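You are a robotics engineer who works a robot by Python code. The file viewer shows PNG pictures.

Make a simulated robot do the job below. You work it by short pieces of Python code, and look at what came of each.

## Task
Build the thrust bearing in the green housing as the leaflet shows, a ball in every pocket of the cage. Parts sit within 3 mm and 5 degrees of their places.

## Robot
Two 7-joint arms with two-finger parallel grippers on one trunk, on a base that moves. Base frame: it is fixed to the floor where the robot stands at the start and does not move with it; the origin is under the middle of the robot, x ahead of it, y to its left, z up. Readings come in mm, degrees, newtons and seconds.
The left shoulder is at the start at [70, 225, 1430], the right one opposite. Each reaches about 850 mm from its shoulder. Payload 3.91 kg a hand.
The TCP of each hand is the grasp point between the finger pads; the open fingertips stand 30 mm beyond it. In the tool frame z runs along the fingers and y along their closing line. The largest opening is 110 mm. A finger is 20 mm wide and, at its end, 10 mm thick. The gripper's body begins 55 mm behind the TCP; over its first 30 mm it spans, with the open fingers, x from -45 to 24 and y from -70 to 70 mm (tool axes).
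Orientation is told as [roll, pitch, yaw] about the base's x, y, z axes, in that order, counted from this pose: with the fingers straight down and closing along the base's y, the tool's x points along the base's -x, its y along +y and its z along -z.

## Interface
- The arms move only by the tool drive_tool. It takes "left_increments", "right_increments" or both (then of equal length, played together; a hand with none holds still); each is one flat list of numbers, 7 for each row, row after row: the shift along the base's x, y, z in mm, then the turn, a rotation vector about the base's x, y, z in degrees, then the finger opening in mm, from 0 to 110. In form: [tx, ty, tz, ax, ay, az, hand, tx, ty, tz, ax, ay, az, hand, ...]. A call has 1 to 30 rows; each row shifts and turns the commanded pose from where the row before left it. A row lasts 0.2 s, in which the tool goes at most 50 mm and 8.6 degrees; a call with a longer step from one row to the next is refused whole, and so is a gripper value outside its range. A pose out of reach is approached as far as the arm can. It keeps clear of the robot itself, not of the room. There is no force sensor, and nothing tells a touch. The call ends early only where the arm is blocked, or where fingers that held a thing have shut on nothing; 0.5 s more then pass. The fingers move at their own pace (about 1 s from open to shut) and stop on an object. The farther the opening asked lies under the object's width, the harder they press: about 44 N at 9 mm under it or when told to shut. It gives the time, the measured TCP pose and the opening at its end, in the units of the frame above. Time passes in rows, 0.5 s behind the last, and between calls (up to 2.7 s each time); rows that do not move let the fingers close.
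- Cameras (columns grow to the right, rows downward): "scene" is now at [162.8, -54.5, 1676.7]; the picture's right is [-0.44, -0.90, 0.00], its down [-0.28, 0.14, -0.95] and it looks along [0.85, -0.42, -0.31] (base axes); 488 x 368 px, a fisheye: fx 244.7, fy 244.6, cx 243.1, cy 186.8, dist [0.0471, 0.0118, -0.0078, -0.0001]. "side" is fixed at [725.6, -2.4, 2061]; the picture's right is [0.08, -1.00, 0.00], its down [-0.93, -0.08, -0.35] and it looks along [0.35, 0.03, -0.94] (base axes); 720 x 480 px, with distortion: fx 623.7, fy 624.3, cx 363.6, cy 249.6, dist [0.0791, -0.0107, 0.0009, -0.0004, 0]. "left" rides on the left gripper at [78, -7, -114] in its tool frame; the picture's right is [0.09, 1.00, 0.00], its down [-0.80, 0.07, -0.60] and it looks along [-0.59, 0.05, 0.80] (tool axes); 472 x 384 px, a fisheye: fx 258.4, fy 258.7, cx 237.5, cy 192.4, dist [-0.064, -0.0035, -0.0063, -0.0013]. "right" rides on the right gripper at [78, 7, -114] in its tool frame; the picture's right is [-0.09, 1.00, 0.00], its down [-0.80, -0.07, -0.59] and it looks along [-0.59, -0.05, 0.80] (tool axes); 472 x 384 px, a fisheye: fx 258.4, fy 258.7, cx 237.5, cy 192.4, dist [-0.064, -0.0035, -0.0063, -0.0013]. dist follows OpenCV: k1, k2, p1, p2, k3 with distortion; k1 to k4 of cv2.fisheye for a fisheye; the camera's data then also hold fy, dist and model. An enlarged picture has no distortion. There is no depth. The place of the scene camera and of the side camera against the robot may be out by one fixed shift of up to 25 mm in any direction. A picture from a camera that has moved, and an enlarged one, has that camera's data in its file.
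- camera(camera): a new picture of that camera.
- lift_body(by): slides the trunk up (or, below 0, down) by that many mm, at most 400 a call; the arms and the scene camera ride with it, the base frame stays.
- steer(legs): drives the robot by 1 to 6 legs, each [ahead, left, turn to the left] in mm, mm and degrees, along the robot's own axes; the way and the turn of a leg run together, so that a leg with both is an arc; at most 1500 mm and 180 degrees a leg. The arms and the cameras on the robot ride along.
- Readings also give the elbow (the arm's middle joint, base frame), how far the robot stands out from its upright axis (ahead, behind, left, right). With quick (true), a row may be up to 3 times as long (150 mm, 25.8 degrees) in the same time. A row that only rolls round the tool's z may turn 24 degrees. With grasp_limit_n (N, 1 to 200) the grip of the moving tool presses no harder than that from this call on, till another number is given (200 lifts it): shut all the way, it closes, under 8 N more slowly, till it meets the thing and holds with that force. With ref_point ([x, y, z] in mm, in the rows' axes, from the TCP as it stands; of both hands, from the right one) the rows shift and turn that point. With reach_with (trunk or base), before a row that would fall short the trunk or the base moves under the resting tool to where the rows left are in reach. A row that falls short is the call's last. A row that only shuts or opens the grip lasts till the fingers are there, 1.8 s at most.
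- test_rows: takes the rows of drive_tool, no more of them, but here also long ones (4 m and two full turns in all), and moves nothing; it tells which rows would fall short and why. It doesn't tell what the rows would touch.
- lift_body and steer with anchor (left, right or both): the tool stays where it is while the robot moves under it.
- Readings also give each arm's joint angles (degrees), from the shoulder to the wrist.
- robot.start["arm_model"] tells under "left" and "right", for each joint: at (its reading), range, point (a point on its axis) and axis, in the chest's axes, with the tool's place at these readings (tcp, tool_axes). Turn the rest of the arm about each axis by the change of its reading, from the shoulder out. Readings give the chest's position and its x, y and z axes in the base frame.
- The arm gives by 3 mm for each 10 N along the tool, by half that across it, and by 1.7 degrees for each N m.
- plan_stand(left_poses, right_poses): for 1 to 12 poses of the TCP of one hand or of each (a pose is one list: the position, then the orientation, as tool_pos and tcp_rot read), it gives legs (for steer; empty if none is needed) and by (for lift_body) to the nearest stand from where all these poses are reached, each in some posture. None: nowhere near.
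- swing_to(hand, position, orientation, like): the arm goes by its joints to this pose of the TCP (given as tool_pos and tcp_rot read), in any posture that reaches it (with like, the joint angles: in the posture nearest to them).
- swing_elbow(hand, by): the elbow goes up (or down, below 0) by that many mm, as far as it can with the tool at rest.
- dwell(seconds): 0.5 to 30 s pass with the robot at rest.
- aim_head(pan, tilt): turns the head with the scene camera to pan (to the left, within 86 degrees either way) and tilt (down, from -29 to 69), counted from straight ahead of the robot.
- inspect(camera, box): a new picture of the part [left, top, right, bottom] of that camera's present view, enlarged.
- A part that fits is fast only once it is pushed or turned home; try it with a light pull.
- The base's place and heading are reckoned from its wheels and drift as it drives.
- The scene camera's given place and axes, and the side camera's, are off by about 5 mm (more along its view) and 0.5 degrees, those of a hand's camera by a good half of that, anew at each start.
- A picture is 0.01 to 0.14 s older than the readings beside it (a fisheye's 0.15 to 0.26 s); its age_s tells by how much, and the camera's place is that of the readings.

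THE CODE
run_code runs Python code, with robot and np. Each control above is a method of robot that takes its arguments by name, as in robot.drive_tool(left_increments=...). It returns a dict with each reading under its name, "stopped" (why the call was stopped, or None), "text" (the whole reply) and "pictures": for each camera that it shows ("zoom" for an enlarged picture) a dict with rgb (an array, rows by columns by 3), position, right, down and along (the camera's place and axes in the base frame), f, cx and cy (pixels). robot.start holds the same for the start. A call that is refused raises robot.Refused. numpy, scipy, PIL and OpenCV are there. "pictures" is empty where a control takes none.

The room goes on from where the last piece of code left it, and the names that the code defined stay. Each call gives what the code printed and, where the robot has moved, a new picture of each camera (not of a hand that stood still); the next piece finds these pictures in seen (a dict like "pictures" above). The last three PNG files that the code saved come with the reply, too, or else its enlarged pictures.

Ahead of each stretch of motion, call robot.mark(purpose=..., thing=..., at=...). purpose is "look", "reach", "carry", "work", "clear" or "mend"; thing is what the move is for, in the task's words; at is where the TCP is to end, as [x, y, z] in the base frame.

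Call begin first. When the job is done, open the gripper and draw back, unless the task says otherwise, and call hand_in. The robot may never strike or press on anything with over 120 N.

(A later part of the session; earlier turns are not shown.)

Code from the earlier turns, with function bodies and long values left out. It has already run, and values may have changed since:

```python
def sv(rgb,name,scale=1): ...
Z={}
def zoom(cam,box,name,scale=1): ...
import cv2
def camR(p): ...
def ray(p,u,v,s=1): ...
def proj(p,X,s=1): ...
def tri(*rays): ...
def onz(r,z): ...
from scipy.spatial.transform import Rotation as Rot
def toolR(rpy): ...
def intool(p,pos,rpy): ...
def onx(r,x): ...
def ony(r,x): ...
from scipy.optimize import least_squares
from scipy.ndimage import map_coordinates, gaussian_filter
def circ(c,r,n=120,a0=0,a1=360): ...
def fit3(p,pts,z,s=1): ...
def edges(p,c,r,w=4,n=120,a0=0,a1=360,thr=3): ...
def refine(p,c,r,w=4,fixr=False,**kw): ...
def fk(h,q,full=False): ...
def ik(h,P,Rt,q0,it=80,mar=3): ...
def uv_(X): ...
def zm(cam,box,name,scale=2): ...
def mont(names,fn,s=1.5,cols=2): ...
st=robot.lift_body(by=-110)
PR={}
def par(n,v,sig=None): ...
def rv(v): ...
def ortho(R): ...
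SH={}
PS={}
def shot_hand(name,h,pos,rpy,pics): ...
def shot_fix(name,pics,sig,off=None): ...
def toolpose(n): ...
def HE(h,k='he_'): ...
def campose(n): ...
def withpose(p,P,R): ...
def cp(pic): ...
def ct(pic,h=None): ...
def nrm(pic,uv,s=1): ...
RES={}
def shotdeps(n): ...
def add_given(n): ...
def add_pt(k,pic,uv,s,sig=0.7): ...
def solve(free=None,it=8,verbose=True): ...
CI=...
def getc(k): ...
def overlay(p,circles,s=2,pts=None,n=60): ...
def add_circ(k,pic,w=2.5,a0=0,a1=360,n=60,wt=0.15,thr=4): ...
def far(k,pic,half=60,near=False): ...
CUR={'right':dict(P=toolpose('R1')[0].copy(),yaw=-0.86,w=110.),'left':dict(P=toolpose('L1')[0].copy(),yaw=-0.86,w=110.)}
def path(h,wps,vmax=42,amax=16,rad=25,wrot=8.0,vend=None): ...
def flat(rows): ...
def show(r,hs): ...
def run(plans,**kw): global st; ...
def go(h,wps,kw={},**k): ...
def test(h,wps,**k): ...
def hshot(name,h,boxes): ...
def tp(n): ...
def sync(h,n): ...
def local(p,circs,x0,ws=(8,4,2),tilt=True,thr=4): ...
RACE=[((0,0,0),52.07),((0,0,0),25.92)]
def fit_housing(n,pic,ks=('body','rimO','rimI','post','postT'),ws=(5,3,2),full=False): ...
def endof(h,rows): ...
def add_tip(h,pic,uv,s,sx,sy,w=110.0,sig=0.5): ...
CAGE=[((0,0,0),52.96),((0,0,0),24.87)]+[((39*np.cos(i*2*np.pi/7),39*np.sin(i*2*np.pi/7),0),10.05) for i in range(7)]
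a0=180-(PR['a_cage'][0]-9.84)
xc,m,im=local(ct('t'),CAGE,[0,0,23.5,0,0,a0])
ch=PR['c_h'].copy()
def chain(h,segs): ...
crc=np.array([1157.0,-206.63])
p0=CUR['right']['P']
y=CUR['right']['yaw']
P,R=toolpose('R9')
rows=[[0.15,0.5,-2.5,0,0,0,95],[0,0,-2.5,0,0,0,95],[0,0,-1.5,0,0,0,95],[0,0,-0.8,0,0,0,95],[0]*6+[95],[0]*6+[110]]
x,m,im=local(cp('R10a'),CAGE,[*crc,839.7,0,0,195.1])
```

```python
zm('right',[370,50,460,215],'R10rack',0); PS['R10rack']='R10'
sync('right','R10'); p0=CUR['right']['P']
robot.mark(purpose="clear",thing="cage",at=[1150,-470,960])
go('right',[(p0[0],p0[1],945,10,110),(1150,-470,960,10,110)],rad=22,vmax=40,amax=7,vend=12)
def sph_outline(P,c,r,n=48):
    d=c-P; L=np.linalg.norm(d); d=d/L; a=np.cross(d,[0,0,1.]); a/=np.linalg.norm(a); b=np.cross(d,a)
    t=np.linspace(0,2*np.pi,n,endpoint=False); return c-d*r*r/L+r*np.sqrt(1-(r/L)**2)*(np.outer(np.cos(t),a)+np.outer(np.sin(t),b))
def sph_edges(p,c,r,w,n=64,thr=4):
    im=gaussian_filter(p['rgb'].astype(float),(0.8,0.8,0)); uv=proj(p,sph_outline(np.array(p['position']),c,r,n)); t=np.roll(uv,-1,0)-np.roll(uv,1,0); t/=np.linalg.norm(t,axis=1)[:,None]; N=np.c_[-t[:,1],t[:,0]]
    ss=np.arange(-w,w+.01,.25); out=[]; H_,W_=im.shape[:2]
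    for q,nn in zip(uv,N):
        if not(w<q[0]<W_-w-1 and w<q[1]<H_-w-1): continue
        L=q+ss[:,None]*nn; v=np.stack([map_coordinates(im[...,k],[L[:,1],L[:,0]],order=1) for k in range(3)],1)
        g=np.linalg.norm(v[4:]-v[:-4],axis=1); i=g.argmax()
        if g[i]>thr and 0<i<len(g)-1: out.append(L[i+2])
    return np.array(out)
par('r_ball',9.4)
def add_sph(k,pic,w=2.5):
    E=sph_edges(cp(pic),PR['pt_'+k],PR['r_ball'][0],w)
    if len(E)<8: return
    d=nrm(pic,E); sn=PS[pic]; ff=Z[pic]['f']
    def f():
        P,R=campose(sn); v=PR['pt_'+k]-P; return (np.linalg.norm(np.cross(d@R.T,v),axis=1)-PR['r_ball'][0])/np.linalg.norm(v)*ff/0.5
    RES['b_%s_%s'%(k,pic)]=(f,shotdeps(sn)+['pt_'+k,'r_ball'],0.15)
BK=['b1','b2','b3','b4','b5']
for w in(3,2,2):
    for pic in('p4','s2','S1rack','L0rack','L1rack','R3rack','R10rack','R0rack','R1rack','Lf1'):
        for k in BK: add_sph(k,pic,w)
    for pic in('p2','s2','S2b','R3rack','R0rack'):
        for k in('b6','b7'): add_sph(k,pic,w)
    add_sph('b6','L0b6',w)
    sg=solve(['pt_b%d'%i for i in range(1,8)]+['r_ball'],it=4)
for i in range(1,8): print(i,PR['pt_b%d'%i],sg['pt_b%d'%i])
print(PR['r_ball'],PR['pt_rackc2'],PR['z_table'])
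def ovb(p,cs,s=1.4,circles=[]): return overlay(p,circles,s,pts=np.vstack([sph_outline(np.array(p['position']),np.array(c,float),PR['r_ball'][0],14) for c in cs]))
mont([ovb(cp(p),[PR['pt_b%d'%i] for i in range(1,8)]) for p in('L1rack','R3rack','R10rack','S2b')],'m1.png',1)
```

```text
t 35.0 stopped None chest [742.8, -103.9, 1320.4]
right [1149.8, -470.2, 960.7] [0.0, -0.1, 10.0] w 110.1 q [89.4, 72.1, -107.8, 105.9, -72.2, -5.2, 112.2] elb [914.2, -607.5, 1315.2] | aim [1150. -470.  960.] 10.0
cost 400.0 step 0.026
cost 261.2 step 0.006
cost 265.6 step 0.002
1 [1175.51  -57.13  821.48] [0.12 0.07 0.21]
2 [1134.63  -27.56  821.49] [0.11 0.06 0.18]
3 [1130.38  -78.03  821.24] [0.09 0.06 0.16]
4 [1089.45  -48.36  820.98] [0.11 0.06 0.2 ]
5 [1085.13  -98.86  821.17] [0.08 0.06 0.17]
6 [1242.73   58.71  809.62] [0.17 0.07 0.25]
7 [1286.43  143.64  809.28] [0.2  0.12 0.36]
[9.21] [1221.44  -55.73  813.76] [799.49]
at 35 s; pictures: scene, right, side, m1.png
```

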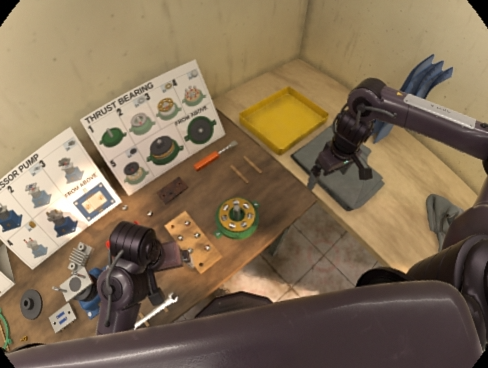

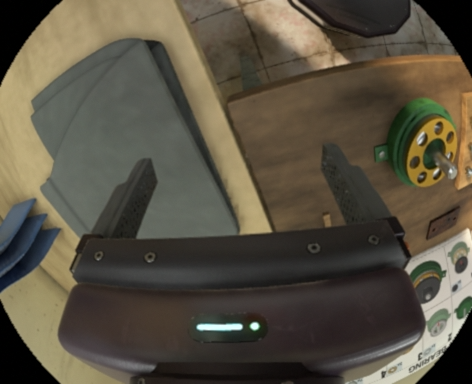

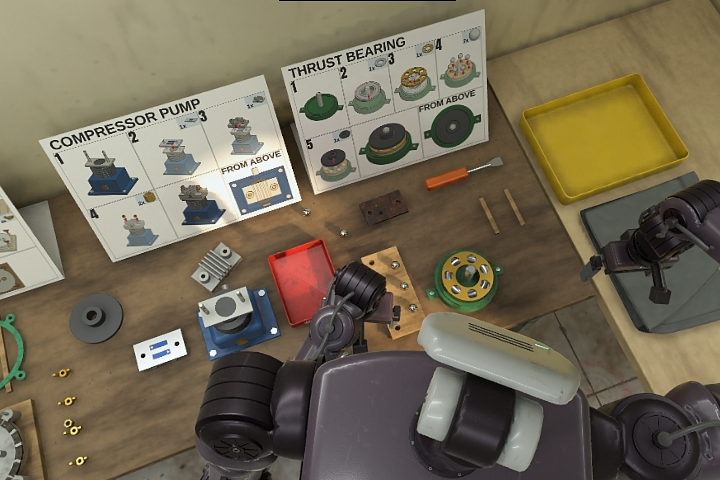

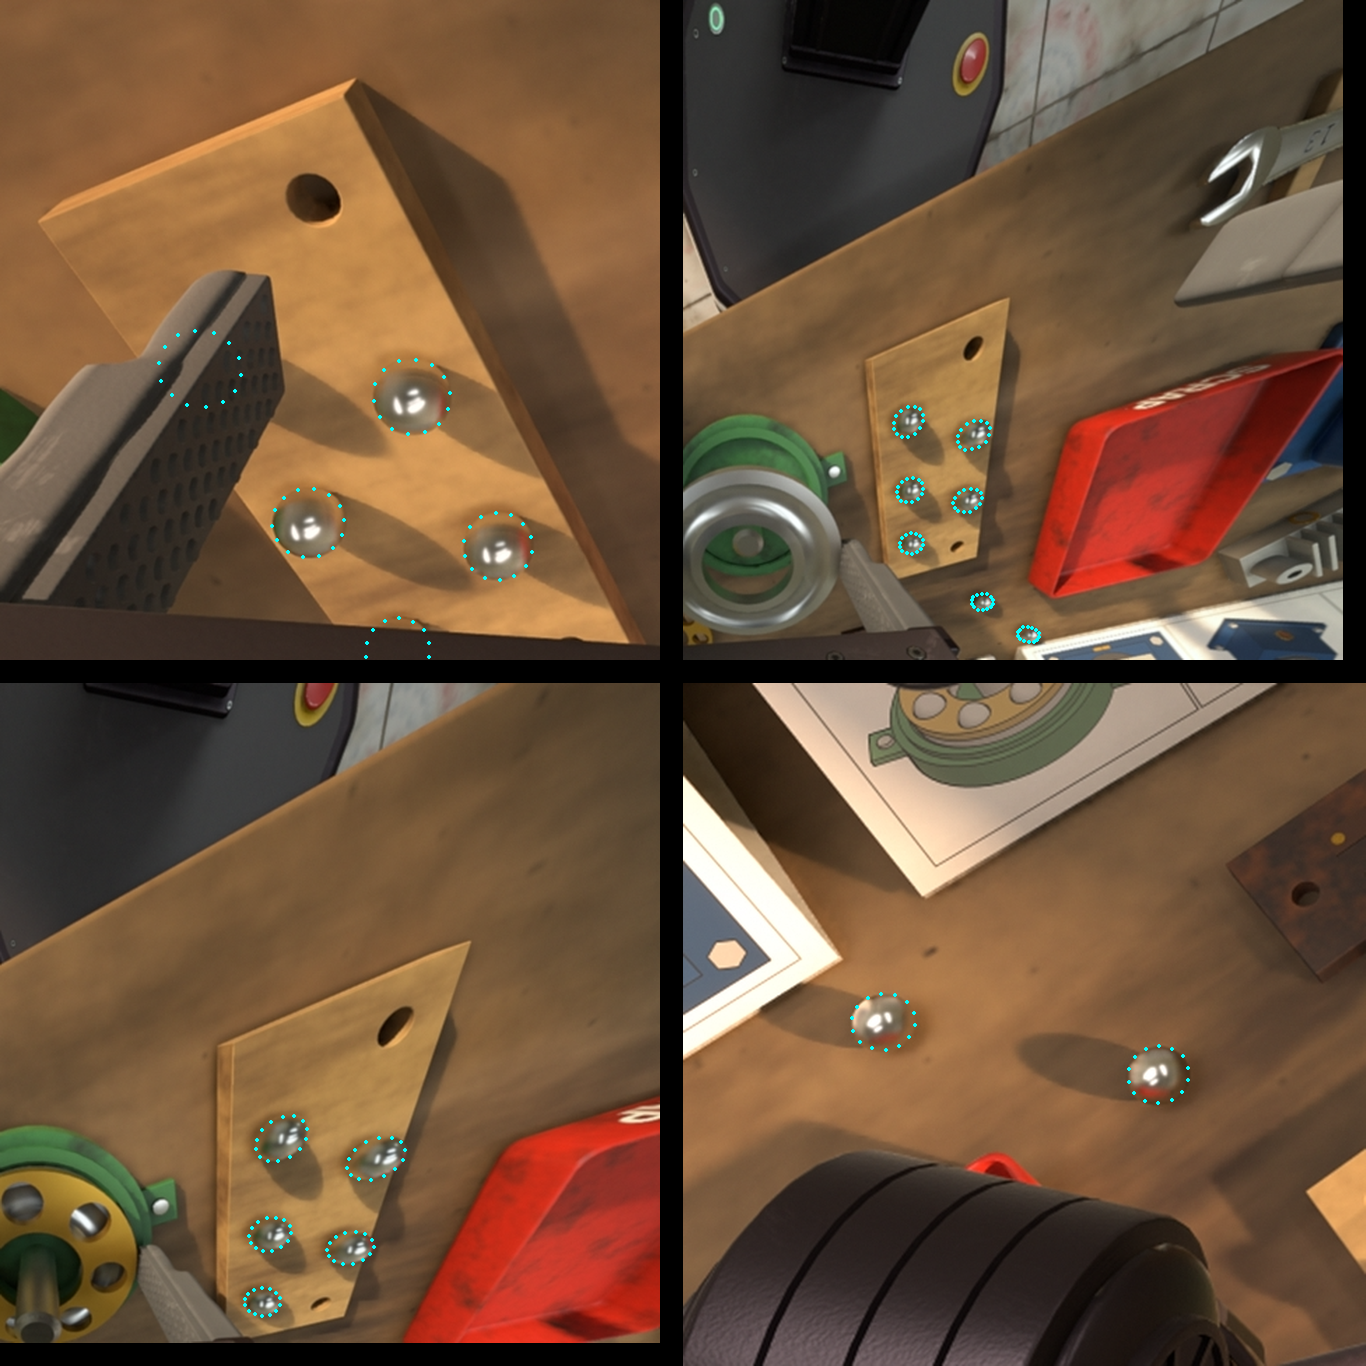

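```python
par('c_cage2',[1157.0,-206.8]); par('z_cage2',839.7); par('a_cage2',195.1)
CI['c2O']=('c_cage2','z_cage2','r_cageO');CI['c2I']=('c_cage2','z_cage2','r_cageI')
for i in range(7): CI['q%d'%i]=('c_cage2','z_cage2','r_pk','r_pcd','a_cage2')
K2=['c2O','c2I']+['q%d'%i for i in range(7)]
nside=[0]
def cage_side(update=True):
    nside[0]+=1; n='sd%d'%nside[0]; zm('side',[410,240,525,318],n,0); PS[n]='side'
    x,m,im=local(cp(n),CAGE,[*PR['c_cage2'],839.7,0,0,PR['a_cage2'][0]],ws=(4,2),tilt=False)
    P=campose('side')[0]; c=P+(x[:3]-P)*(839.7-P[2])/(x[2]-P[2]); print('cage by side camera',c,round(x[5],2),round(m,2)); return c,x[5],n
c,a,n=cage_side()
PK={k:i for i,k in enumerate('ABCDEFG')}
def pocket(k): return getc('q%d'%PK[k])[0]
CUR['left']['P']=toolpose('L1')[0].copy(); print(CUR['left'],st['left_tool_pos'],st['left_tcp_rot'])
for b,k,yw in [('b3','E',0),('b1','D',-38),('b5','A',-30),('b4','B',-23.5),('b2','F',2.2),('b6','G',53.7),('b7','C',27.9)]:
    B=PR['pt_'+b];p=pocket(k); print(b,k,p,end=' ')
    test('left',[(*B[:2],900,yw,32),(*B[:2],B[2]+26,yw,32),(*B[:2],930,yw,32),(*p[:2],930,yw,32),(*p[:2],870,yw,32)],vmax=48)
```

```text
cage by side camera [1156.9  -206.84  839.7 ] 195.09 0.08
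{'P': array([1030.03,    5.19,  935.64]), 'yaw': -0.86, 'w': 110.0} [1028.9, 4.5, 934.2] [0.1, 0.1, -0.8]
b3 E [1186.5  -181.33  839.7 ] 13 rows: left hand would fall short: row 9, 10 (row 9: the arm would meet the robot's body; short by 26.0 mm and 0.0 degrees; another posture of the arm reaches the last pose; with reach_with the robot looks for a place from which the rows are in reach)
b1 D [1195.31 -213.98  839.7 ] 15 rows: left hand would fall short: row 2, 3, 4, 5, 6, 8 (row 2: the arm would meet the robot's body; short by 17.0 mm and 4.0 degrees; another posture of the arm reaches the last pose; with reach_with the robot looks for a place from which the rows are in reach)
b5 A [1119.37 -216.95  839.7 ] 13 rows: left hand would fall short: row 4, 7, 9 (row 4: the arm would meet the robot's body; short by 32.0 mm and 8.0 degrees; another posture of the arm reaches the last pose; with reach_with the robot looks for a place from which the rows are in reach)
b4 B [1141.48 -242.55  839.7 ] 14 rows: left hand would fall short: row 3, 4, 6, 10 (row 3: the arm would meet the robot's body; short by 22.0 mm and 6.0 degrees; another posture of the arm reaches the last pose; with reach_with the robot looks for a place from which the rows are in reach)
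b2 F [1155.47 -167.86  839.7 ] 13 rows: left hand would fall short: row 10 (row 10: the arm would meet the robot's body; short by 15.0 mm and 0.0 degrees; another posture of the arm reaches the last pose; with reach_with the robot looks for a place from which the rows are in reach)
b6 G [1125.6  -183.71  839.7 ] 20 rows: every row is in reach
b7 C [1175.27 -241.22  839.7 ] 22 rows: left hand would fall short: row 16, 18, 19, 20, 21, 22 (row 16: the arm would meet the robot's body; short by 12.0 mm and 0.0 degrees; another posture of the arm reaches the last pose; with reach_with the robot looks for a place from which the rows are in reach)
at 35 s; pictures: scene, side, 106_zoom.png
```

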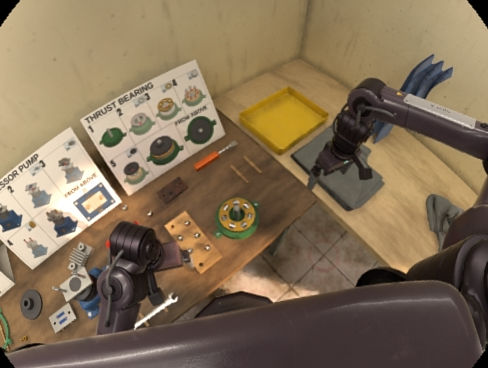

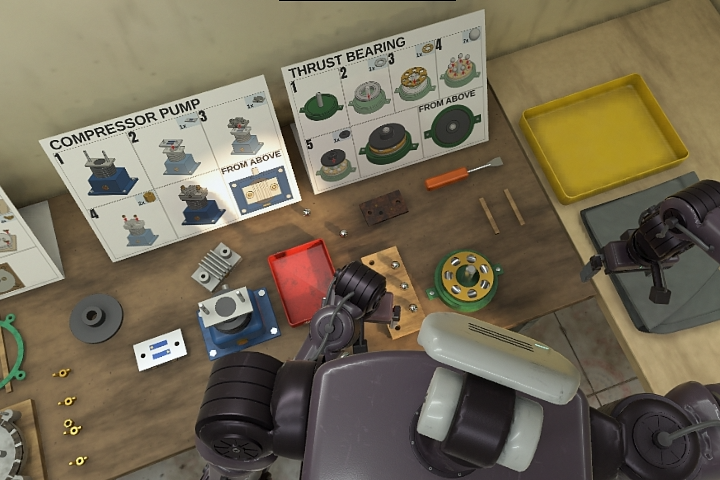

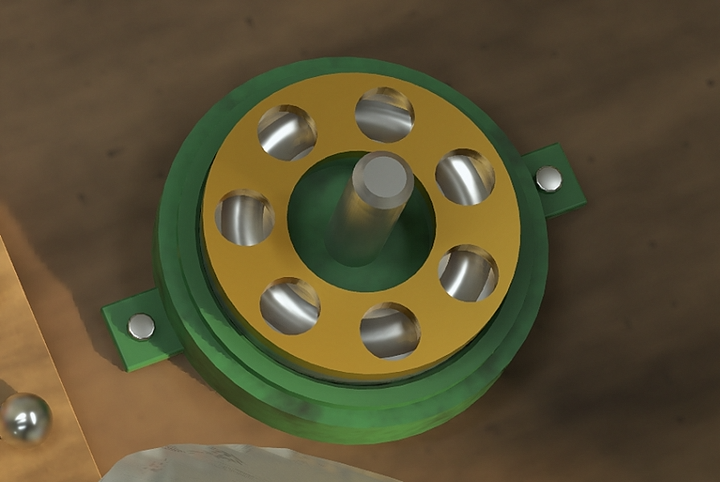

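```python
def ok(h,wps,**k):
    rows,_=path(h,wps,**k)
    if len(rows)>30:
        A=np.array(rows); rows=[[*A[i:i+2,:6].sum(0),A[min(i+1,len(A)-1),6]] for i in range(0,len(A),2)]
    t=robot.test_rows(**{h+'_increments':flat(rows)})['text']
    return 'ok' if t.startswith('every') else '%d|'%len(rows)+t.split('short: ')[1].split('; another')[0].split('; with')[0][:120]
B=PR['pt_b6']
for k in 'EFG':
  for yw in(2,30,54,75,95):
    p=pocket(k); print('L',k,yw,ok('left',[(*B[:2],900,yw,32),(*B[:2],B[2]+26,yw,32),(*B[:2],900,yw,32),(*p[:2],900,yw,32),(*p[:2],870,yw,32)]))
for yw in(0,30,55,80):
    print('L post',yw,ok('left',[(1100,100,960,yw,32),(*ch,945,yw,32),(*ch,880,yw,32)]))
for b in BK:
  for yw in(15,35,60,105):
    B=PR['pt_'+b]; print('R',b,yw,ok('right',[(*B[:2],940,yw,32),(*B[:2],B[2]+26,yw,32),(*B[:2],900,yw,32),(*ch,930,yw,32),(*ch,870,yw,32)]))
```

```text
L E 2 18|row 3, 4, 5, 6 (row 3: the arm would meet the robot's body; short by 35.0 mm and 0.0 degrees
L E 30 18|row 15, 16, 17 (row 15: the arm would meet the robot's body; short by 30.0 mm and 0.0 degrees; the last pose is in reach
L E 54 19|row 16, 17, 18, 19 (row 16: the arm would meet the robot's body; short by 24.0 mm and 0.0 degrees; the last pose is in r
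L E 75 22|row 19, 20, 21, 22 (row 19: the arm would meet the robot's body; short by 23.0 mm and 0.0 degrees; the last pose is in r
L E 95 24|row 21, 22, 23, 24 (row 21: the arm would meet the robot's body; short by 20.0 mm and 0.0 degrees; the last pose is in r
L F 2 18|row 3, 4, 5, 6 (row 3: the arm would meet the robot's body; short by 33.0 mm and 0.0 degrees
L F 30 18|row 17 (row 17: the arm would meet the robot's body; short by 3.0 mm and 0.0 degrees; the last pose is in reach with the
L F 54 19|row 19 (row 19: the arm would meet the robot's body; short by 5.0 mm and 0.0 degrees; the last pose is in reach with the
L F 75 22|row 21, 22 (row 21: the arm would meet the robot's body; short by 3.0 mm and 0.0 degrees; the last pose is in reach with
L F 95 24|row 23 (row 23: the arm would meet the robot's body; short by 4.0 mm and 0.0 degrees; the last pose is in reach with the
L G 2 18|row 3, 4, 5, 6 (row 3: the arm would meet the robot's body; short by 38.0 mm and 0.0 degrees
L G 30 ok
L G 54 ok
L G 75 ok
L G 95 ok
L post 0 15|row 2, 3, 4, 10, 11, 12 (row 2: the arm would meet the robot's body; short by 21.0 mm and 0.0 degrees
L post 30 16|row 12, 14, 15, 16 (row 12: the arm would meet the robot's body; short by 28.0 mm and 0.0 degrees; the last pose is in r
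L post 55 19|row 15, 16, 17, 18, 19 (row 15: the arm would meet the robot's body; short by 16.0 mm and 0.0 degrees; the last pose is 
L post 80 22|row 18, 19, 20, 21, 22 (row 18: the arm would meet the robot's body; short by 10.0 mm and 0.0 degrees; the last pose is 
R b1 15 ok
R b1 35 ok
R b1 60 ok
R b1 105 ok
R b2 15 ok
R b2 35 ok
R b2 60 ok
R b2 105 ok
R b3 15 ok
R b3 35 ok
R b3 60 ok
R b3 105 ok
R b4 15 22|row 13, 14 (row 13: the arm would meet the other arm; short by 15.0 mm and 0.0 degrees
R b4 35 22|row 13 (row 13: the arm would meet the other arm; short by 15.0 mm and 0.0 degrees
R b4 60 22|row 13 (row 13: the arm would meet the other arm; short by 15.0 mm and 0.0 degrees
R b4 105 23|row 14, 15 (row 14: the arm would meet the other arm; short by 4.0 mm and 0.0 degrees
R b5 15 ok
R b5 35 ok
R b5 60 ok
R b5 105 ok
at 35 s; pictures: scene, side
```

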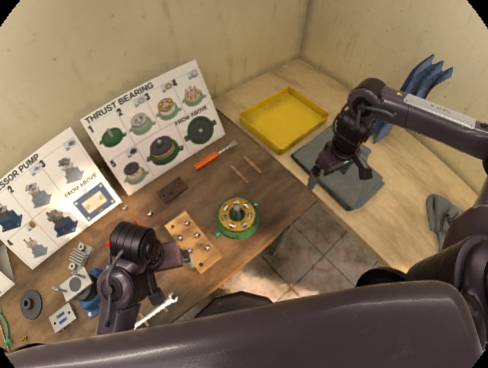

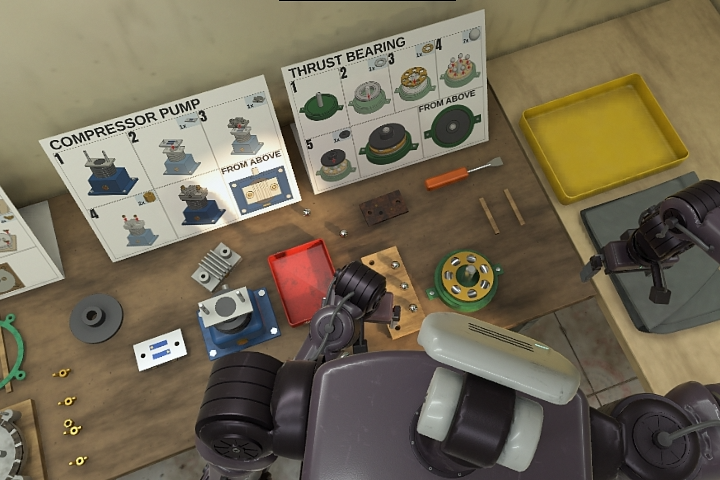

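```python
def selfmotion(h,q,steps=60,sgn=1):
    q=np.array(q,float); P,Rt=fk(h,q); out=[]; prev=None
    for i in range(steps):
        p,R,pts,axs=fk(h,q,True); J=np.r_[np.cross(axs,p-pts).T,200*axs.T]; nv=np.linalg.svd(J)[2][-1]
        if prev is None: nv*=np.sign(fk(h,q+nv,True)[2][3][1]-pts[3][1])*sgn
        else: nv*=np.sign(nv@prev)
        prev=nv; out.append((q.copy(),pts[3])); q,e=ik(h,P,Rt,q+4*nv,mar=-100)
    return out
ql=st['left_joint angles']
for q,e in selfmotion('left',ql)[::5]: print(q.round(),e.round())
chest=np.array([745,-102,1320.])
for z in(870,945):
    q,e=ik('left',np.r_[ch,z]-chest,toolR([0,0,30]),ql); print(z,e)
    for q,e in selfmotion('left',q)[::5]: print(q.round(),e.round())
```

```text
[ -22.   12.  -26.  132.    0. -107.   28.] [ -29.  277. -281.]
[ -18.   18.  -33.  132.   16. -107.   21.] [  -7.  309. -279.]
[ -13.   24.  -40.  131.   31. -108.   15.] [  21.  337. -276.]
[  -5.   29.  -49.  130.   46. -110.    9.] [  54.  359. -270.]
[   3.   33.  -58.  129.   60. -112.    5.] [  91.  375. -260.]
[  13.   36.  -69.  128.   72. -116.    1.] [ 130.  387. -246.]
[  23.   37.  -80.  127.   84. -119.   -2.] [ 169.  393. -228.]
[  35.   38.  -92.  126.   95. -123.   -4.] [ 208.  393. -206.]
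[  46.   36. -104.  124.  105. -128.   -4.] [ 245.  387. -180.]
[  57.   33. -116.  123.  114. -133.   -4.] [ 281.  373. -150.]
[  67.   27. -128.  122.  124. -138.   -2.] [ 314.  350. -117.]
[  76.   20. -139.  120.  134. -144.    1.] [341. 316. -82.]
870 0.07296826359919163
[ 14. -13. -44.  76.  10. -96.  66.] [ 152.  144. -276.]
[ 14. -13. -41.  76.  -6. -96.  78.] [ 151.  144. -276.]
[ 14. -14. -37.  75. -21. -96.  91.] [ 154.  141. -275.]
[ 16. -15. -34.  73. -36. -96. 103.] [ 160.  136. -271.]
[ 18. -17. -31.  70. -51. -96. 115.] [ 169.  131. -266.]
[ 21. -18. -28.  65. -65. -95. 128.] [ 183.  125. -258.]
[ 25. -19. -28.  60. -78. -93. 141.] [ 201.  122. -248.]
[ 30. -17. -33.  55. -88. -87. 154.] [ 224.  126. -235.]
[ 37. -14. -43.  54. -90. -75. 163.] [ 249.  138. -221.]
[ 43. -11. -55.  54. -89. -62. 170.] [ 272.  151. -205.]
[ 49.  -9. -67.  56. -87. -49. 175.] [ 294.  160. -185.]
[ 56.  -8. -79.  58. -83. -36. 180.] [ 313.  165. -160.]
945 0.019919534034783012
[  17.  -14.  -44.   85.    8. -107.   68.] [ 164.  142. -271.]
[  19.  -12.  -50.   84.   24. -108.   57.] [ 175.  147. -269.]
[  23.  -11.  -55.   82.   40. -109.   46.] [ 190.  150. -263.]
[  27.  -11.  -60.   79.   55. -112.   36.] [ 206.  150. -255.]
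[  31.  -11.  -65.   75.   69. -116.   26.] [ 226.  149. -243.]
[  37.  -11.  -72.   71.   83. -122.   17.] [ 247.  148. -227.]
[  44.  -11.  -80.   66.   94. -132.   12.] [ 271.  148. -206.]
[  51.  -11.  -91.   62.  103. -144.    9.] [ 293.  147. -181.]
[  58.  -12. -102.   58.  110. -156.    9.] [ 310.  142. -154.]
[  65.  -14. -113.   55.  117. -169.   11.] [ 322.  133. -128.]
[  70.  -18. -124.   51.  123. -182.   15.] [ 327.  119. -104.]
[  75.  -22. -136.   47.  130. -194.   19.] [326. 102. -86.]
at 35 s; pictures: none, as the robot has not moved
```

```python
Rz=lambda a:Rot.from_euler('z',a,degrees=True).as_matrix()
for hd in(-18.8,-20.8):
  q=ql
  for nme,P,yw in [('b5',np.r_[PR['pt_b5'][:2],847],28),('b4H',np.r_[PR['pt_b4'][:2],930],28),('CH',np.r_[pocket('C')[:2],930],28),('D',np.r_[pocket('D')[:2],870],28),('DH',np.r_[pocket('D')[:2],930],28),('postH',np.r_[ch,950],20),('b7',np.r_[PR['pt_b7'][:2],835],45),('plateH',np.array([1020,546,990.]),20),('plate',np.array([1020,546,843.]),20)]:
    q,e=ik('left',Rz(-hd)@(P-chest),Rz(-hd)@toolR([0,0,yw]),q); print(hd,nme,q.round(),round(e,1),fk('left',q,True)[2][3].round())
for k in 'GF':
    q,e=ik('left',Rz(.8)@(np.r_[pocket(k)[:2],870]-chest),toolR([0,0,54]),ql); print('now',k,q.round(),fk('left',q,True)[2][3].round())
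```

```text
-18.8 b5 [-17.  10. -27. 113.  15. -94.  61.] 0.1 [  -1.  270. -290.]
-18.8 b4H [ -20.   12.  -20.  130.   15. -107.   55.] 0.0 [ -18.  284. -283.]
-18.8 CH [  14.   -5.  -33.   92.   12. -107.   68.] 0.0 [ 155.  189. -285.]
-18.8 D [ 11.  -4. -28.  86.  11. -98.  64.] 0.0 [ 140.  195. -290.]
-18.8 DH [  13.   -3.  -29.   94.   12. -107.   64.] 0.1 [ 152.  198. -287.]
-18.8 postH [   9.   -1.  -32.  103.    9. -112.   62.] 0.0 [ 130.  208. -293.]
-18.8 b7 [  5.   3.  24.  88.  10. -93.  30.] 0.0 [ 110.  249. -296.]
-18.8 plateH [   2.   22.   95.   91.  -10. -111.  -46.] 11.2 [  73.  357. -271.]
-18.8 plate [ -1.  19.  94.  73. -10. -92. -45.] 0.0 [  60.  343. -277.]
-20.8 b5 [-18.  10. -26. 115.  16. -94.  61.] 0.0 [ -10.  272. -287.]
-20.8 b4H [ -22.   13.  -18.  131.   16. -106.   55.] 0.0 [ -28.  285. -279.]
-20.8 CH [  13.   -4.  -32.   94.   13. -107.   68.] 0.0 [ 150.  197. -287.]
-20.8 D [ 10.  -3. -26.  88.  12. -98.  64.] 0.0 [ 134.  202. -292.]
-20.8 DH [  12.   -2.  -27.   96.   12. -108.   64.] 0.1 [ 147.  206. -289.]
-20.8 postH [   5.    2.  -32.  107.   14. -108.   59.] 16.1 [ 111.  226. -297.]
-20.8 b7 [  4.   3.  25.  89.  15. -94.  25.] 0.0 [ 104.  250. -297.]
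-20.8 plateH [  -4.   22.   93.   91.    8. -111.  -59.] 10.1 [  46.  359. -269.]
-20.8 plate [ -2.  19.  94.  72.   8. -91. -60.] 0.0 [  58.  345. -276.]
now G [  9.  -7. -48.  86.  17. -98.  85.] [ 128.  175. -290.]
now F [ 11.  -8. -43.  83.  17. -98.  81.] [ 139.  171. -286.]
at 35 s; pictures: none, as the robot has not moved
```

```python
robot.mark(purpose="reach",thing="first ball in the rack",at=[1085,-99,847])
st=robot.steer(legs=[[0,0,-18]]); print(st['stopped'],st['text'])
```

```text
None time: 36.8
left_tool_pos: [1049.1, -88.9, 934.8]
left_tcp_rot: [0.1, 0.1, -18.6]
left_width: 110.0
left_joint angles: [-22.3, 11.5, -25.7, 131.9, 0.3, -106.9, 27.7]
left_elbow: [804.5, 168.8, 1039.4]
right_tool_pos: [1016.7, -577.8, 961.2]
right_tcp_rot: [0.0, 0.0, -8.0]
right_width: 110.1
right_joint angles: [89.4, 72.3, -107.7, 106.0, -72.2, -5.2, 112.2]
right_elbow: [752.7, -640.4, 1314.8]
trunk travel left (down, up): [-816.0, 124.0]
robot x, y, heading: [741.2, -101.7, -18.7]
stands out: [471.0, 265.0, 343.0, 577.0]
chest position: [744.3, -106.3, 1320.3]
chest axes: [[0.9471, -0.3208, -0.0023], [0.3208, 0.9471, 0.0015], [0.0017, -0.0022, 1.0]]
head pan, tilt: [-14.9, 59.9]
at 37 s; pictures: scene, right, left, side
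```

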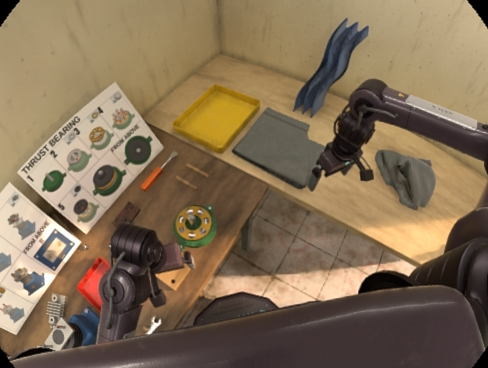

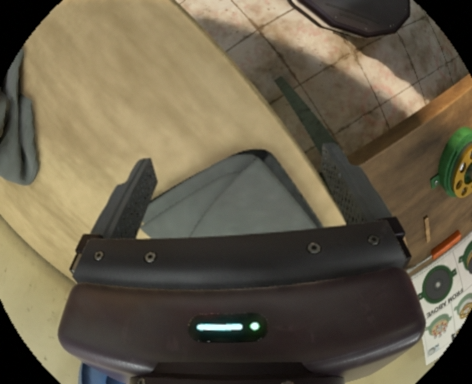

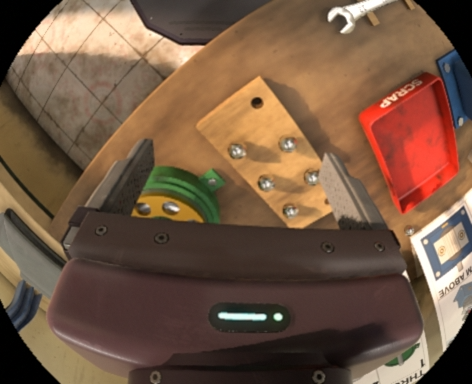

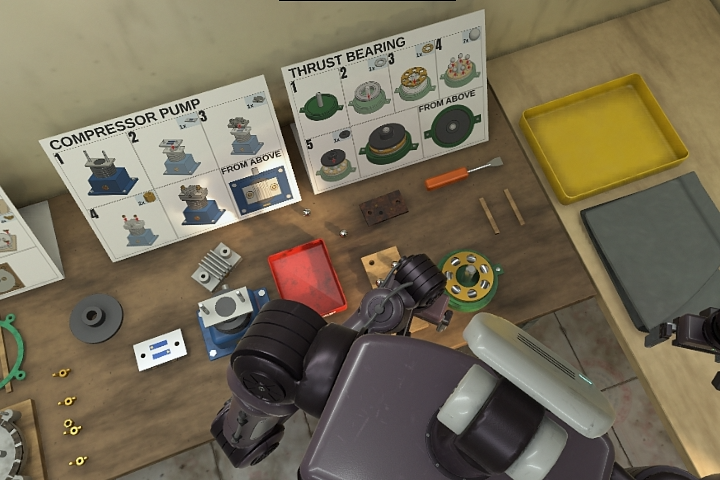

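```python
par('odo',[0,0,0],[2,2,0.5]); OB=np.array([741.2,-101.7,0]); OLD=set(SH)
def toolpose_raw(n):
    s=SH[n]; d=PR['s_'+n]; return s['pos']+d[:3],rv(d[3:])@s['R']
def toolpose(n):
    P,R=toolpose_raw(n)
    if n in OLD: return P,R
    o=PR['odo']; Ro=rv([0,0,o[2]]); return OB+Ro@(P-OB)+[o[0],o[1],0],Ro@R
def shotdeps(n):
    s=SH[n]; return ['s_'+n]+(['he_'+s['h']]+([] if n in OLD else ['odo']) if s['t']=='hand' else ([s['off']] if s['off'] else []))
def add_given(n):
    s=SH[n]
    def f():
        P,R=toolpose_raw(n); t,Rc=HE(s['h'],'hg_')
        return np.r_[(P+R@t-s['gp'])/.65,np.degrees(cv2.Rodrigues(R@Rc@s['gR'].T)[0][:,0])/.08]
    RES['g_'+n]=(f,['s_'+n,'hg_'+s['h']],False)
hshot('L2','left',{'rack':[195,95,335,230],'h':[120,140,230,230]})
solve(['s_L2'],it=2)
mont([ovb(cp(p),[PR['pt_b%d'%i] for i in range(1,6)],1.4,[getc(k) for k in('body','rimO','c2O')]) for p in('L2rack','L2h')],'m1.png',1)
for w in(7,4,2):
    for k in BK: add_sph(k,'L2rack',w)
    for k in('body','rimO','c2O','q0','q6'): add_circ(k,'L2h',w,n=120)
    solve(['s_L2','odo'],it=4)
print(PR['odo'],tp('L2'))
mont([ovb(cp(p),[PR['pt_b%d'%i] for i in range(1,6)],1.4,[getc(k) for k in('body','rimO','c2O')]) for p in('L2rack','L2h')],'m2.png',1)
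sync('left','L2')
PLAN=[('b5','C',20,27.9),('b3','B',28,28),('b4','A',10,-10),('b1','D',15,20),('b2','E',45,68),('b6','G',54,53.7),('b7','F',45,2.2)]
for b,k,y0,y1 in PLAN:
    B=PR['pt_'+b];p=pocket(k)
    print(b,k,ok('left',[(1070,-80,930,y0,32),(*B[:2],900,y0,32),(*B[:2],B[2]+26,y0,32),(*B[:2],925,y0,32),(*p[:2],930,y1,32),(*p[:2],870,y1,32)]))
```

```text
cost 5.3 step 0.0
cost 132.9 step 0.046
cost 89.7 step 0.008
cost 44.6 step 0.006
[ 0.1   0.9  -0.17] (array([1048.55,  -88.65,  934.98]), array([  0.08,   0.08, -18.83]))
b5 C ok
b3 B ok
b4 A ok
b1 D ok
b2 E ok
b6 G ok
b7 F ok
at 37 s; pictures: scene, side, m1.png, m2.png
```

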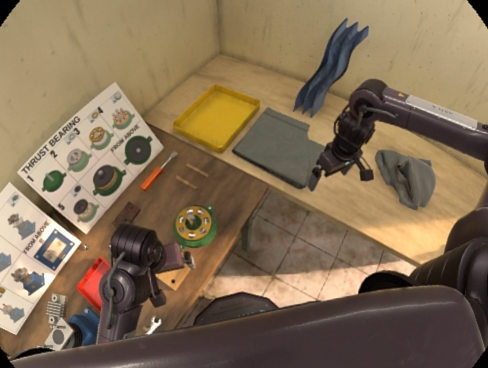

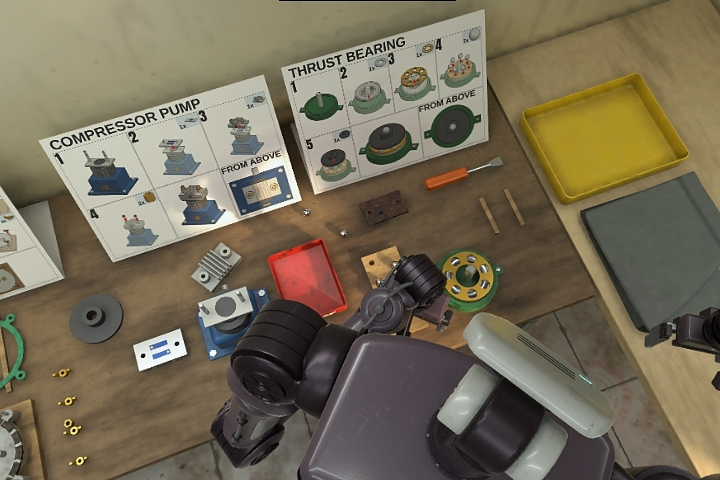

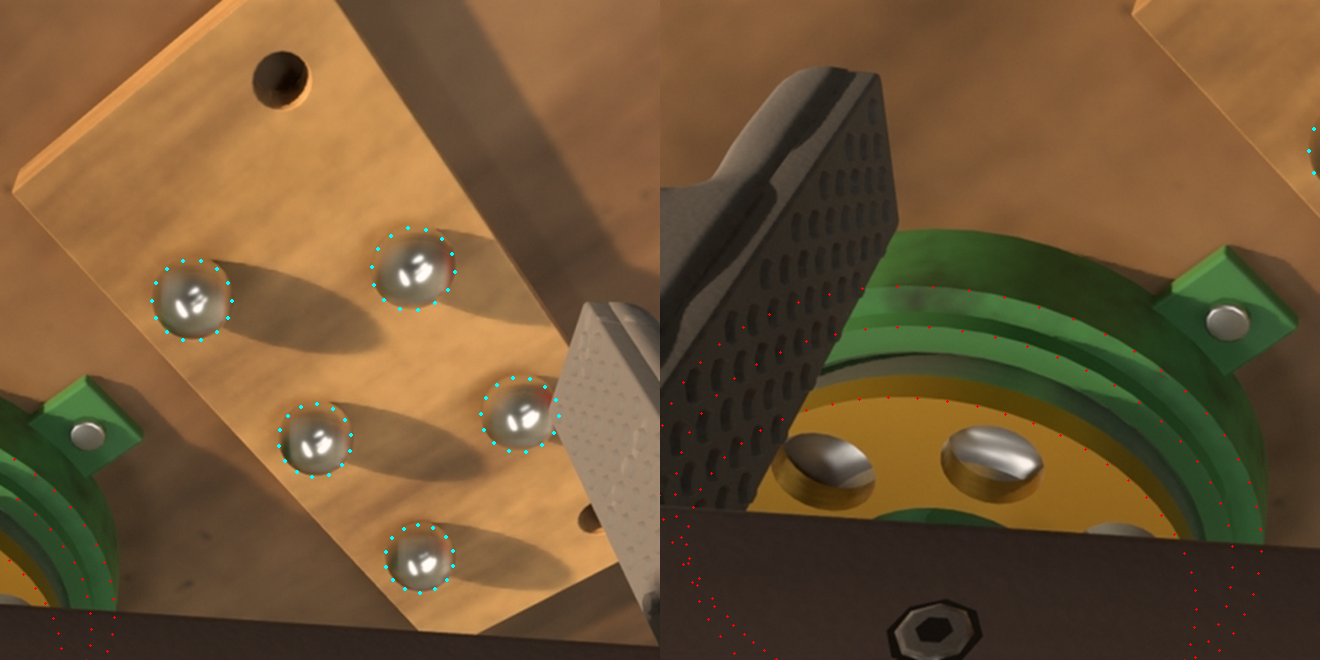

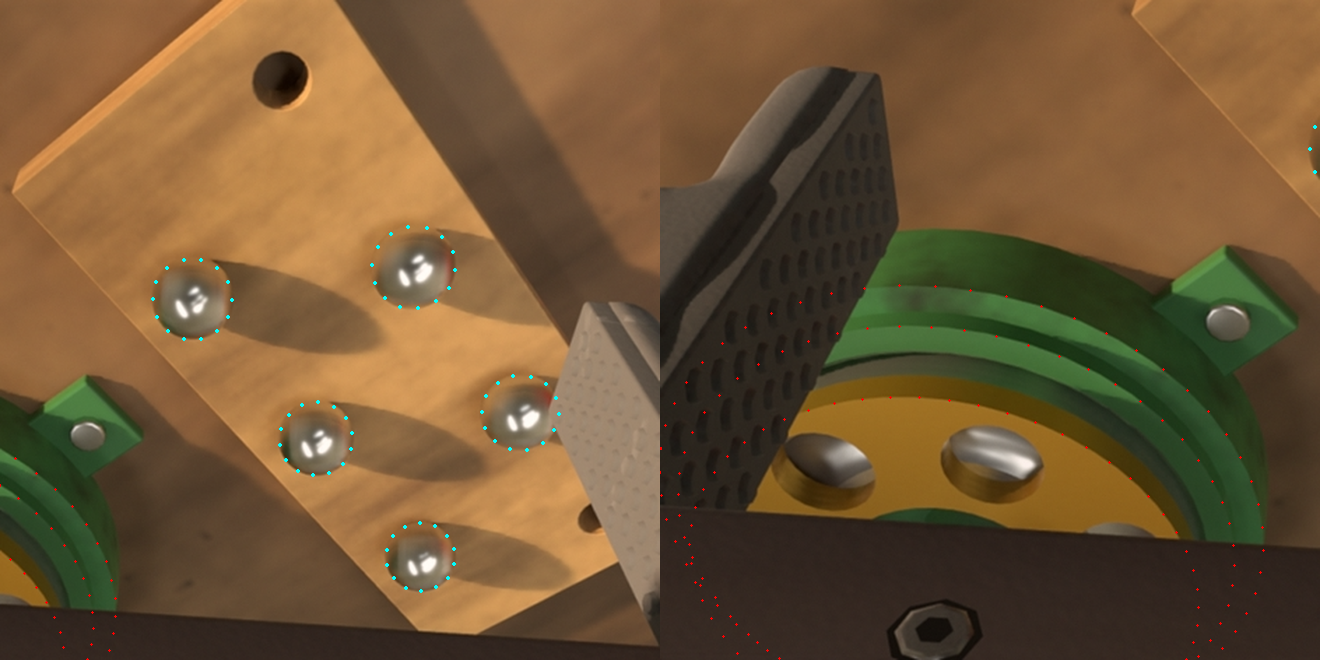

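```python
B=PR['pt_b5']; CUR['left']['w']=32
go('left',[(*B[:2],880,27.9,32),(*B[:2],847.0,27.9,32)],rad=18,vend=6)
def ball_in_tool(c0=(0,0,25.8),ws=(10,5,3),r=9.45,name='bt'):
    zm('left',[198,120,278,200],name,0); p=ct(name); c=np.array(c0,float); P=np.array(p['position'])
    for w in ws:
        E=sph_edges(p,c,r,w,96,thr=3); D=np.array([ray(p,u,v)[1] for u,v in E])
        s=least_squares(lambda x:np.r_[np.linalg.norm(np.cross(D,x-P),axis=1)-r,(x[2]-c0[2])*1.0],c,loss='cauchy',f_scale=0.04*w); c=s.x
    return c,float(np.median(np.abs(s.fun))),overlay(p,[],1.4,pts=sph_outline(P,c,r,20))
hshot('L3','left',{'a':[60,60,380,230],'h':[20,90,150,225]})
solve(['s_L3'],it=2,verbose=False)
for w in(4,2):
    for k in BK: add_sph(k,'L3a',w)
    for k in('body','rimO','c2O','q0','q6','q1'): add_circ(k,'L3h',w,n=120)
    solve(['s_L3','s_L2','odo'],it=4)
print(tp('L3'),B)
c,m,im=ball_in_tool((0,0,tp('L3')[0][2]-B[2])); print(c,m)
mont([im]+[ovb(cp(p),[PR['pt_b%d'%i] for i in range(1,6)],1.4,[getc(k) for k in('body','rimO','c2O')]) for p in('L3a','L3h')],'m1.png',1)
```

```text
t 40.3 stopped None chest [744.7, -106.2, 1320.3]
left [1083.7, -98.8, 847.7] [0.0, 0.0, 28.0] w 31.5 q [-17.5, 10.5, -27.1, 114.4, 15.3, -94.2, 60.3] elb [824.3, 153.9, 1032.4] | aim [1085.13  -98.86  847.  ] 27.9
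cost 100.0 step 0.028
cost 72.5 step 0.001
(array([1084.34,  -99.78,  847.78]), array([ 0.05,  0.06, 27.79])) [1085.13  -98.86  821.17]
[-1.45  0.6  27.6 ] 0.05193759132607845
at 40 s; pictures: scene, left, side, m1.png
```

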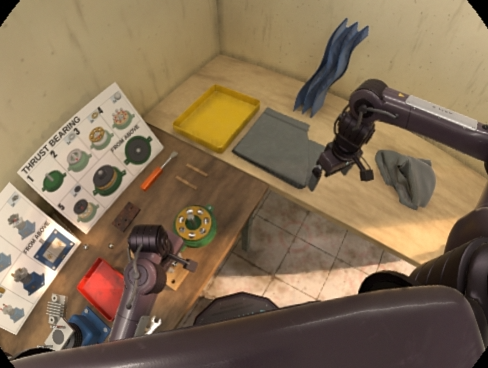

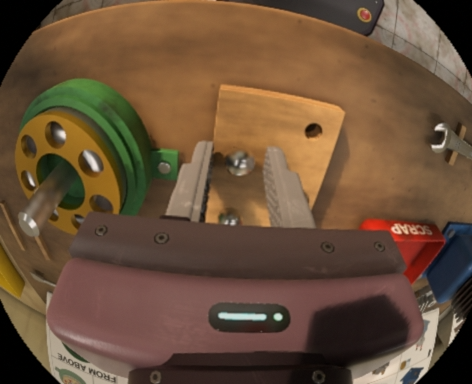

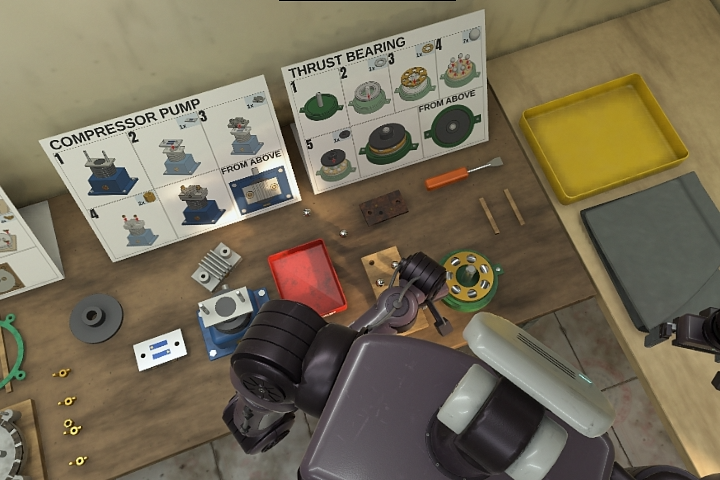

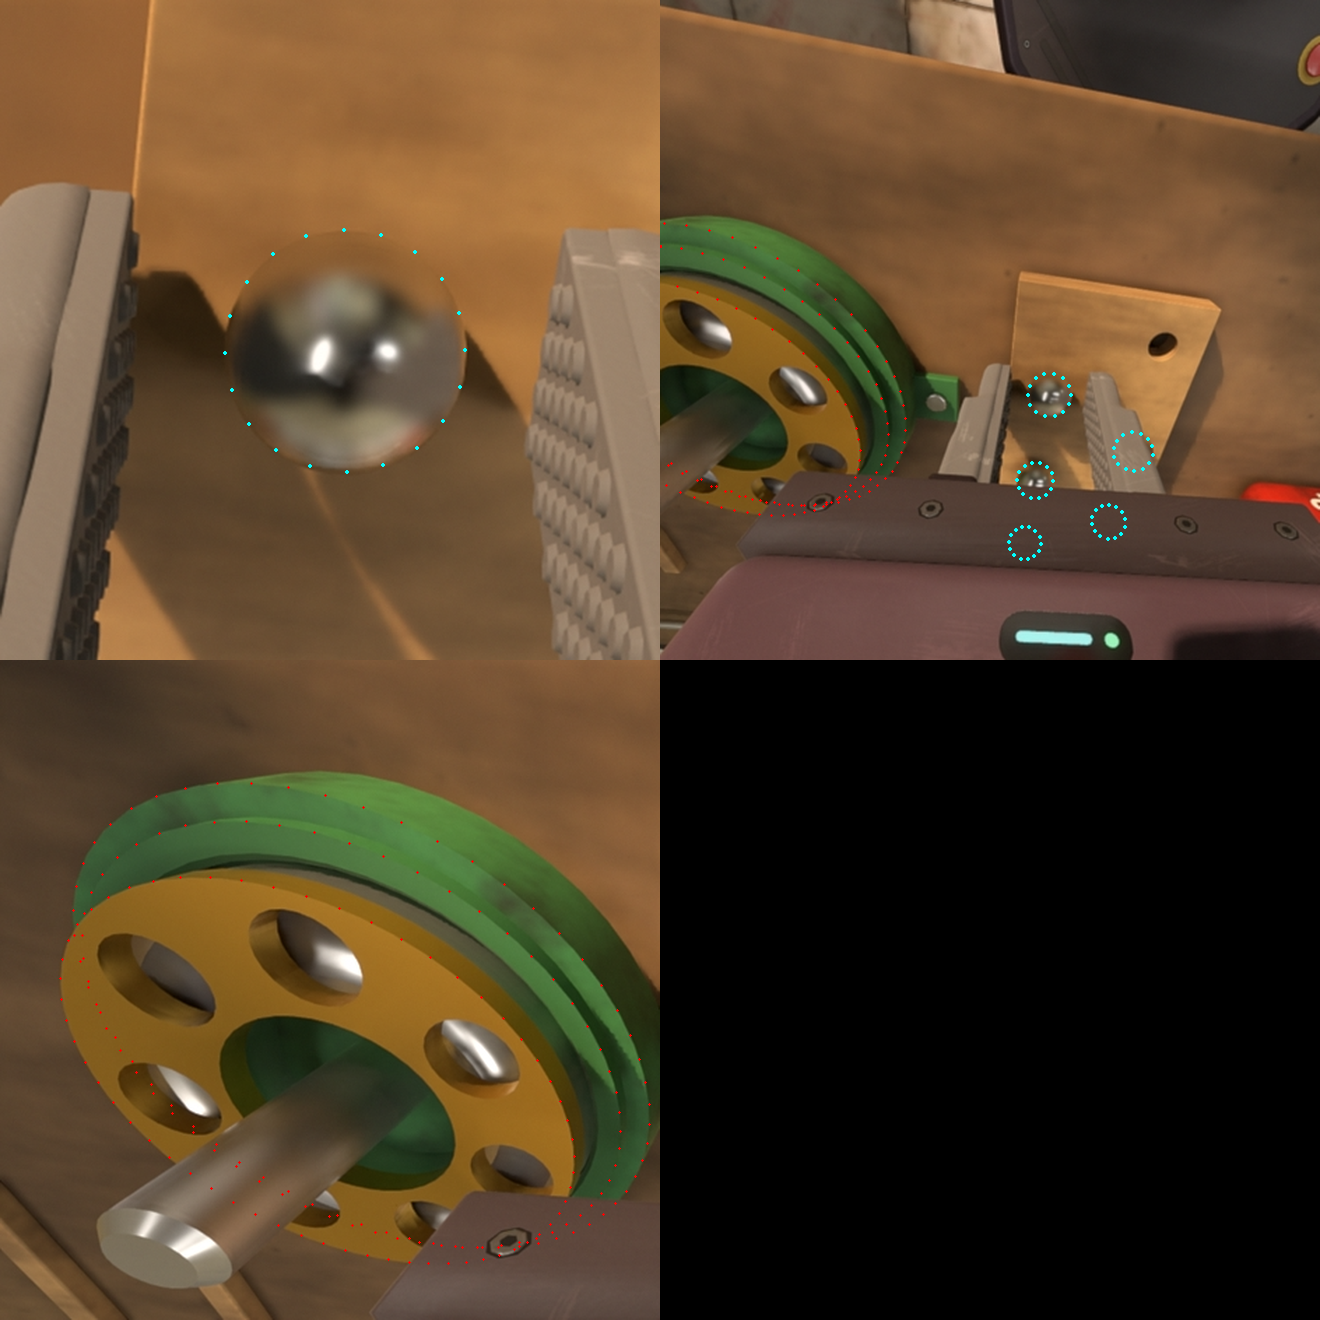

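```python
Z['Lf3']=Z['bt']
add_tip('left','Lf3',(132,192),1.4,1,-1,31.5);add_tip('left','Lf3',(566,229),1.4,1,1,31.5)
sg=solve(it=3)
for k in('padd','padz','he_left','he_right','z_table','z_cage2','c_cage2','c_h','pt_b5','r_ball','odo'): print(k,PR[k],sg[k])
sync('left','L3'); B=PR['pt_b5']; d=np.r_[B[:2],B[2]+25.6]-CUR['left']['P']; print(d)
rows=[[*d,0,0,0,32],[0]*6+[32],[0]*6+[10],[0]*6+[10]]
run({'left':(rows,endof('left',rows))},grasp_limit_n=18)
c,m,im=ball_in_tool((0,0,25.6),r=9.3); print(c,m)
zm('side',[270,185,390,265],'p7',0);PS['p7']='side'
mont([im,ovb(cp('p7'),[PR['pt_b6'],PR['pt_b7']],1.2)],'m1.png',1)
```

```text
cost 723.9 step 0.036
padd [0.97] [0.05]
padz [30.08] [0.28]
he_left [ 0.66 -0.6   0.    0.12 -0.    0.02] [0.19 0.16 0.3  0.05 0.07 0.04]
he_right [ 4.13  0.6   1.26 -0.1  -0.26  0.24] [0.16 0.13 0.24 0.03 0.04 0.04]
z_table [799.64] [0.34]
z_cage2 [839.94] [0.35]
c_cage2 [1156.63 -206.52] [0.28 0.22]
c_h [1156.12 -206.63] [0.2  0.16]
pt_b5 [1084.62  -98.8   821.26] [0.22 0.2  0.3 ]
r_ball [9.23] [0.02]
odo [ 0.35  0.69 -0.18] [0.38 0.56 0.07]
[ 0.39  0.63 -0.84]
t 42.5 stopped None chest [743.9, -104.0, 1319.8]
left [1085.6, -97.7, 846.5] [0.0, 0.0, 28.1] w 17.4 q [-17.4, 10.7, -27.2, 114.3, 15.3, -94.0, 60.5] elb [827.6, 153.9, 1030.2] | aim [1084.62  -98.8   846.86] 27.8
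[ 2.26 -0.11 23.91] 0.06281634367526223
at 43 s; pictures: scene, left, side, m1.png
```

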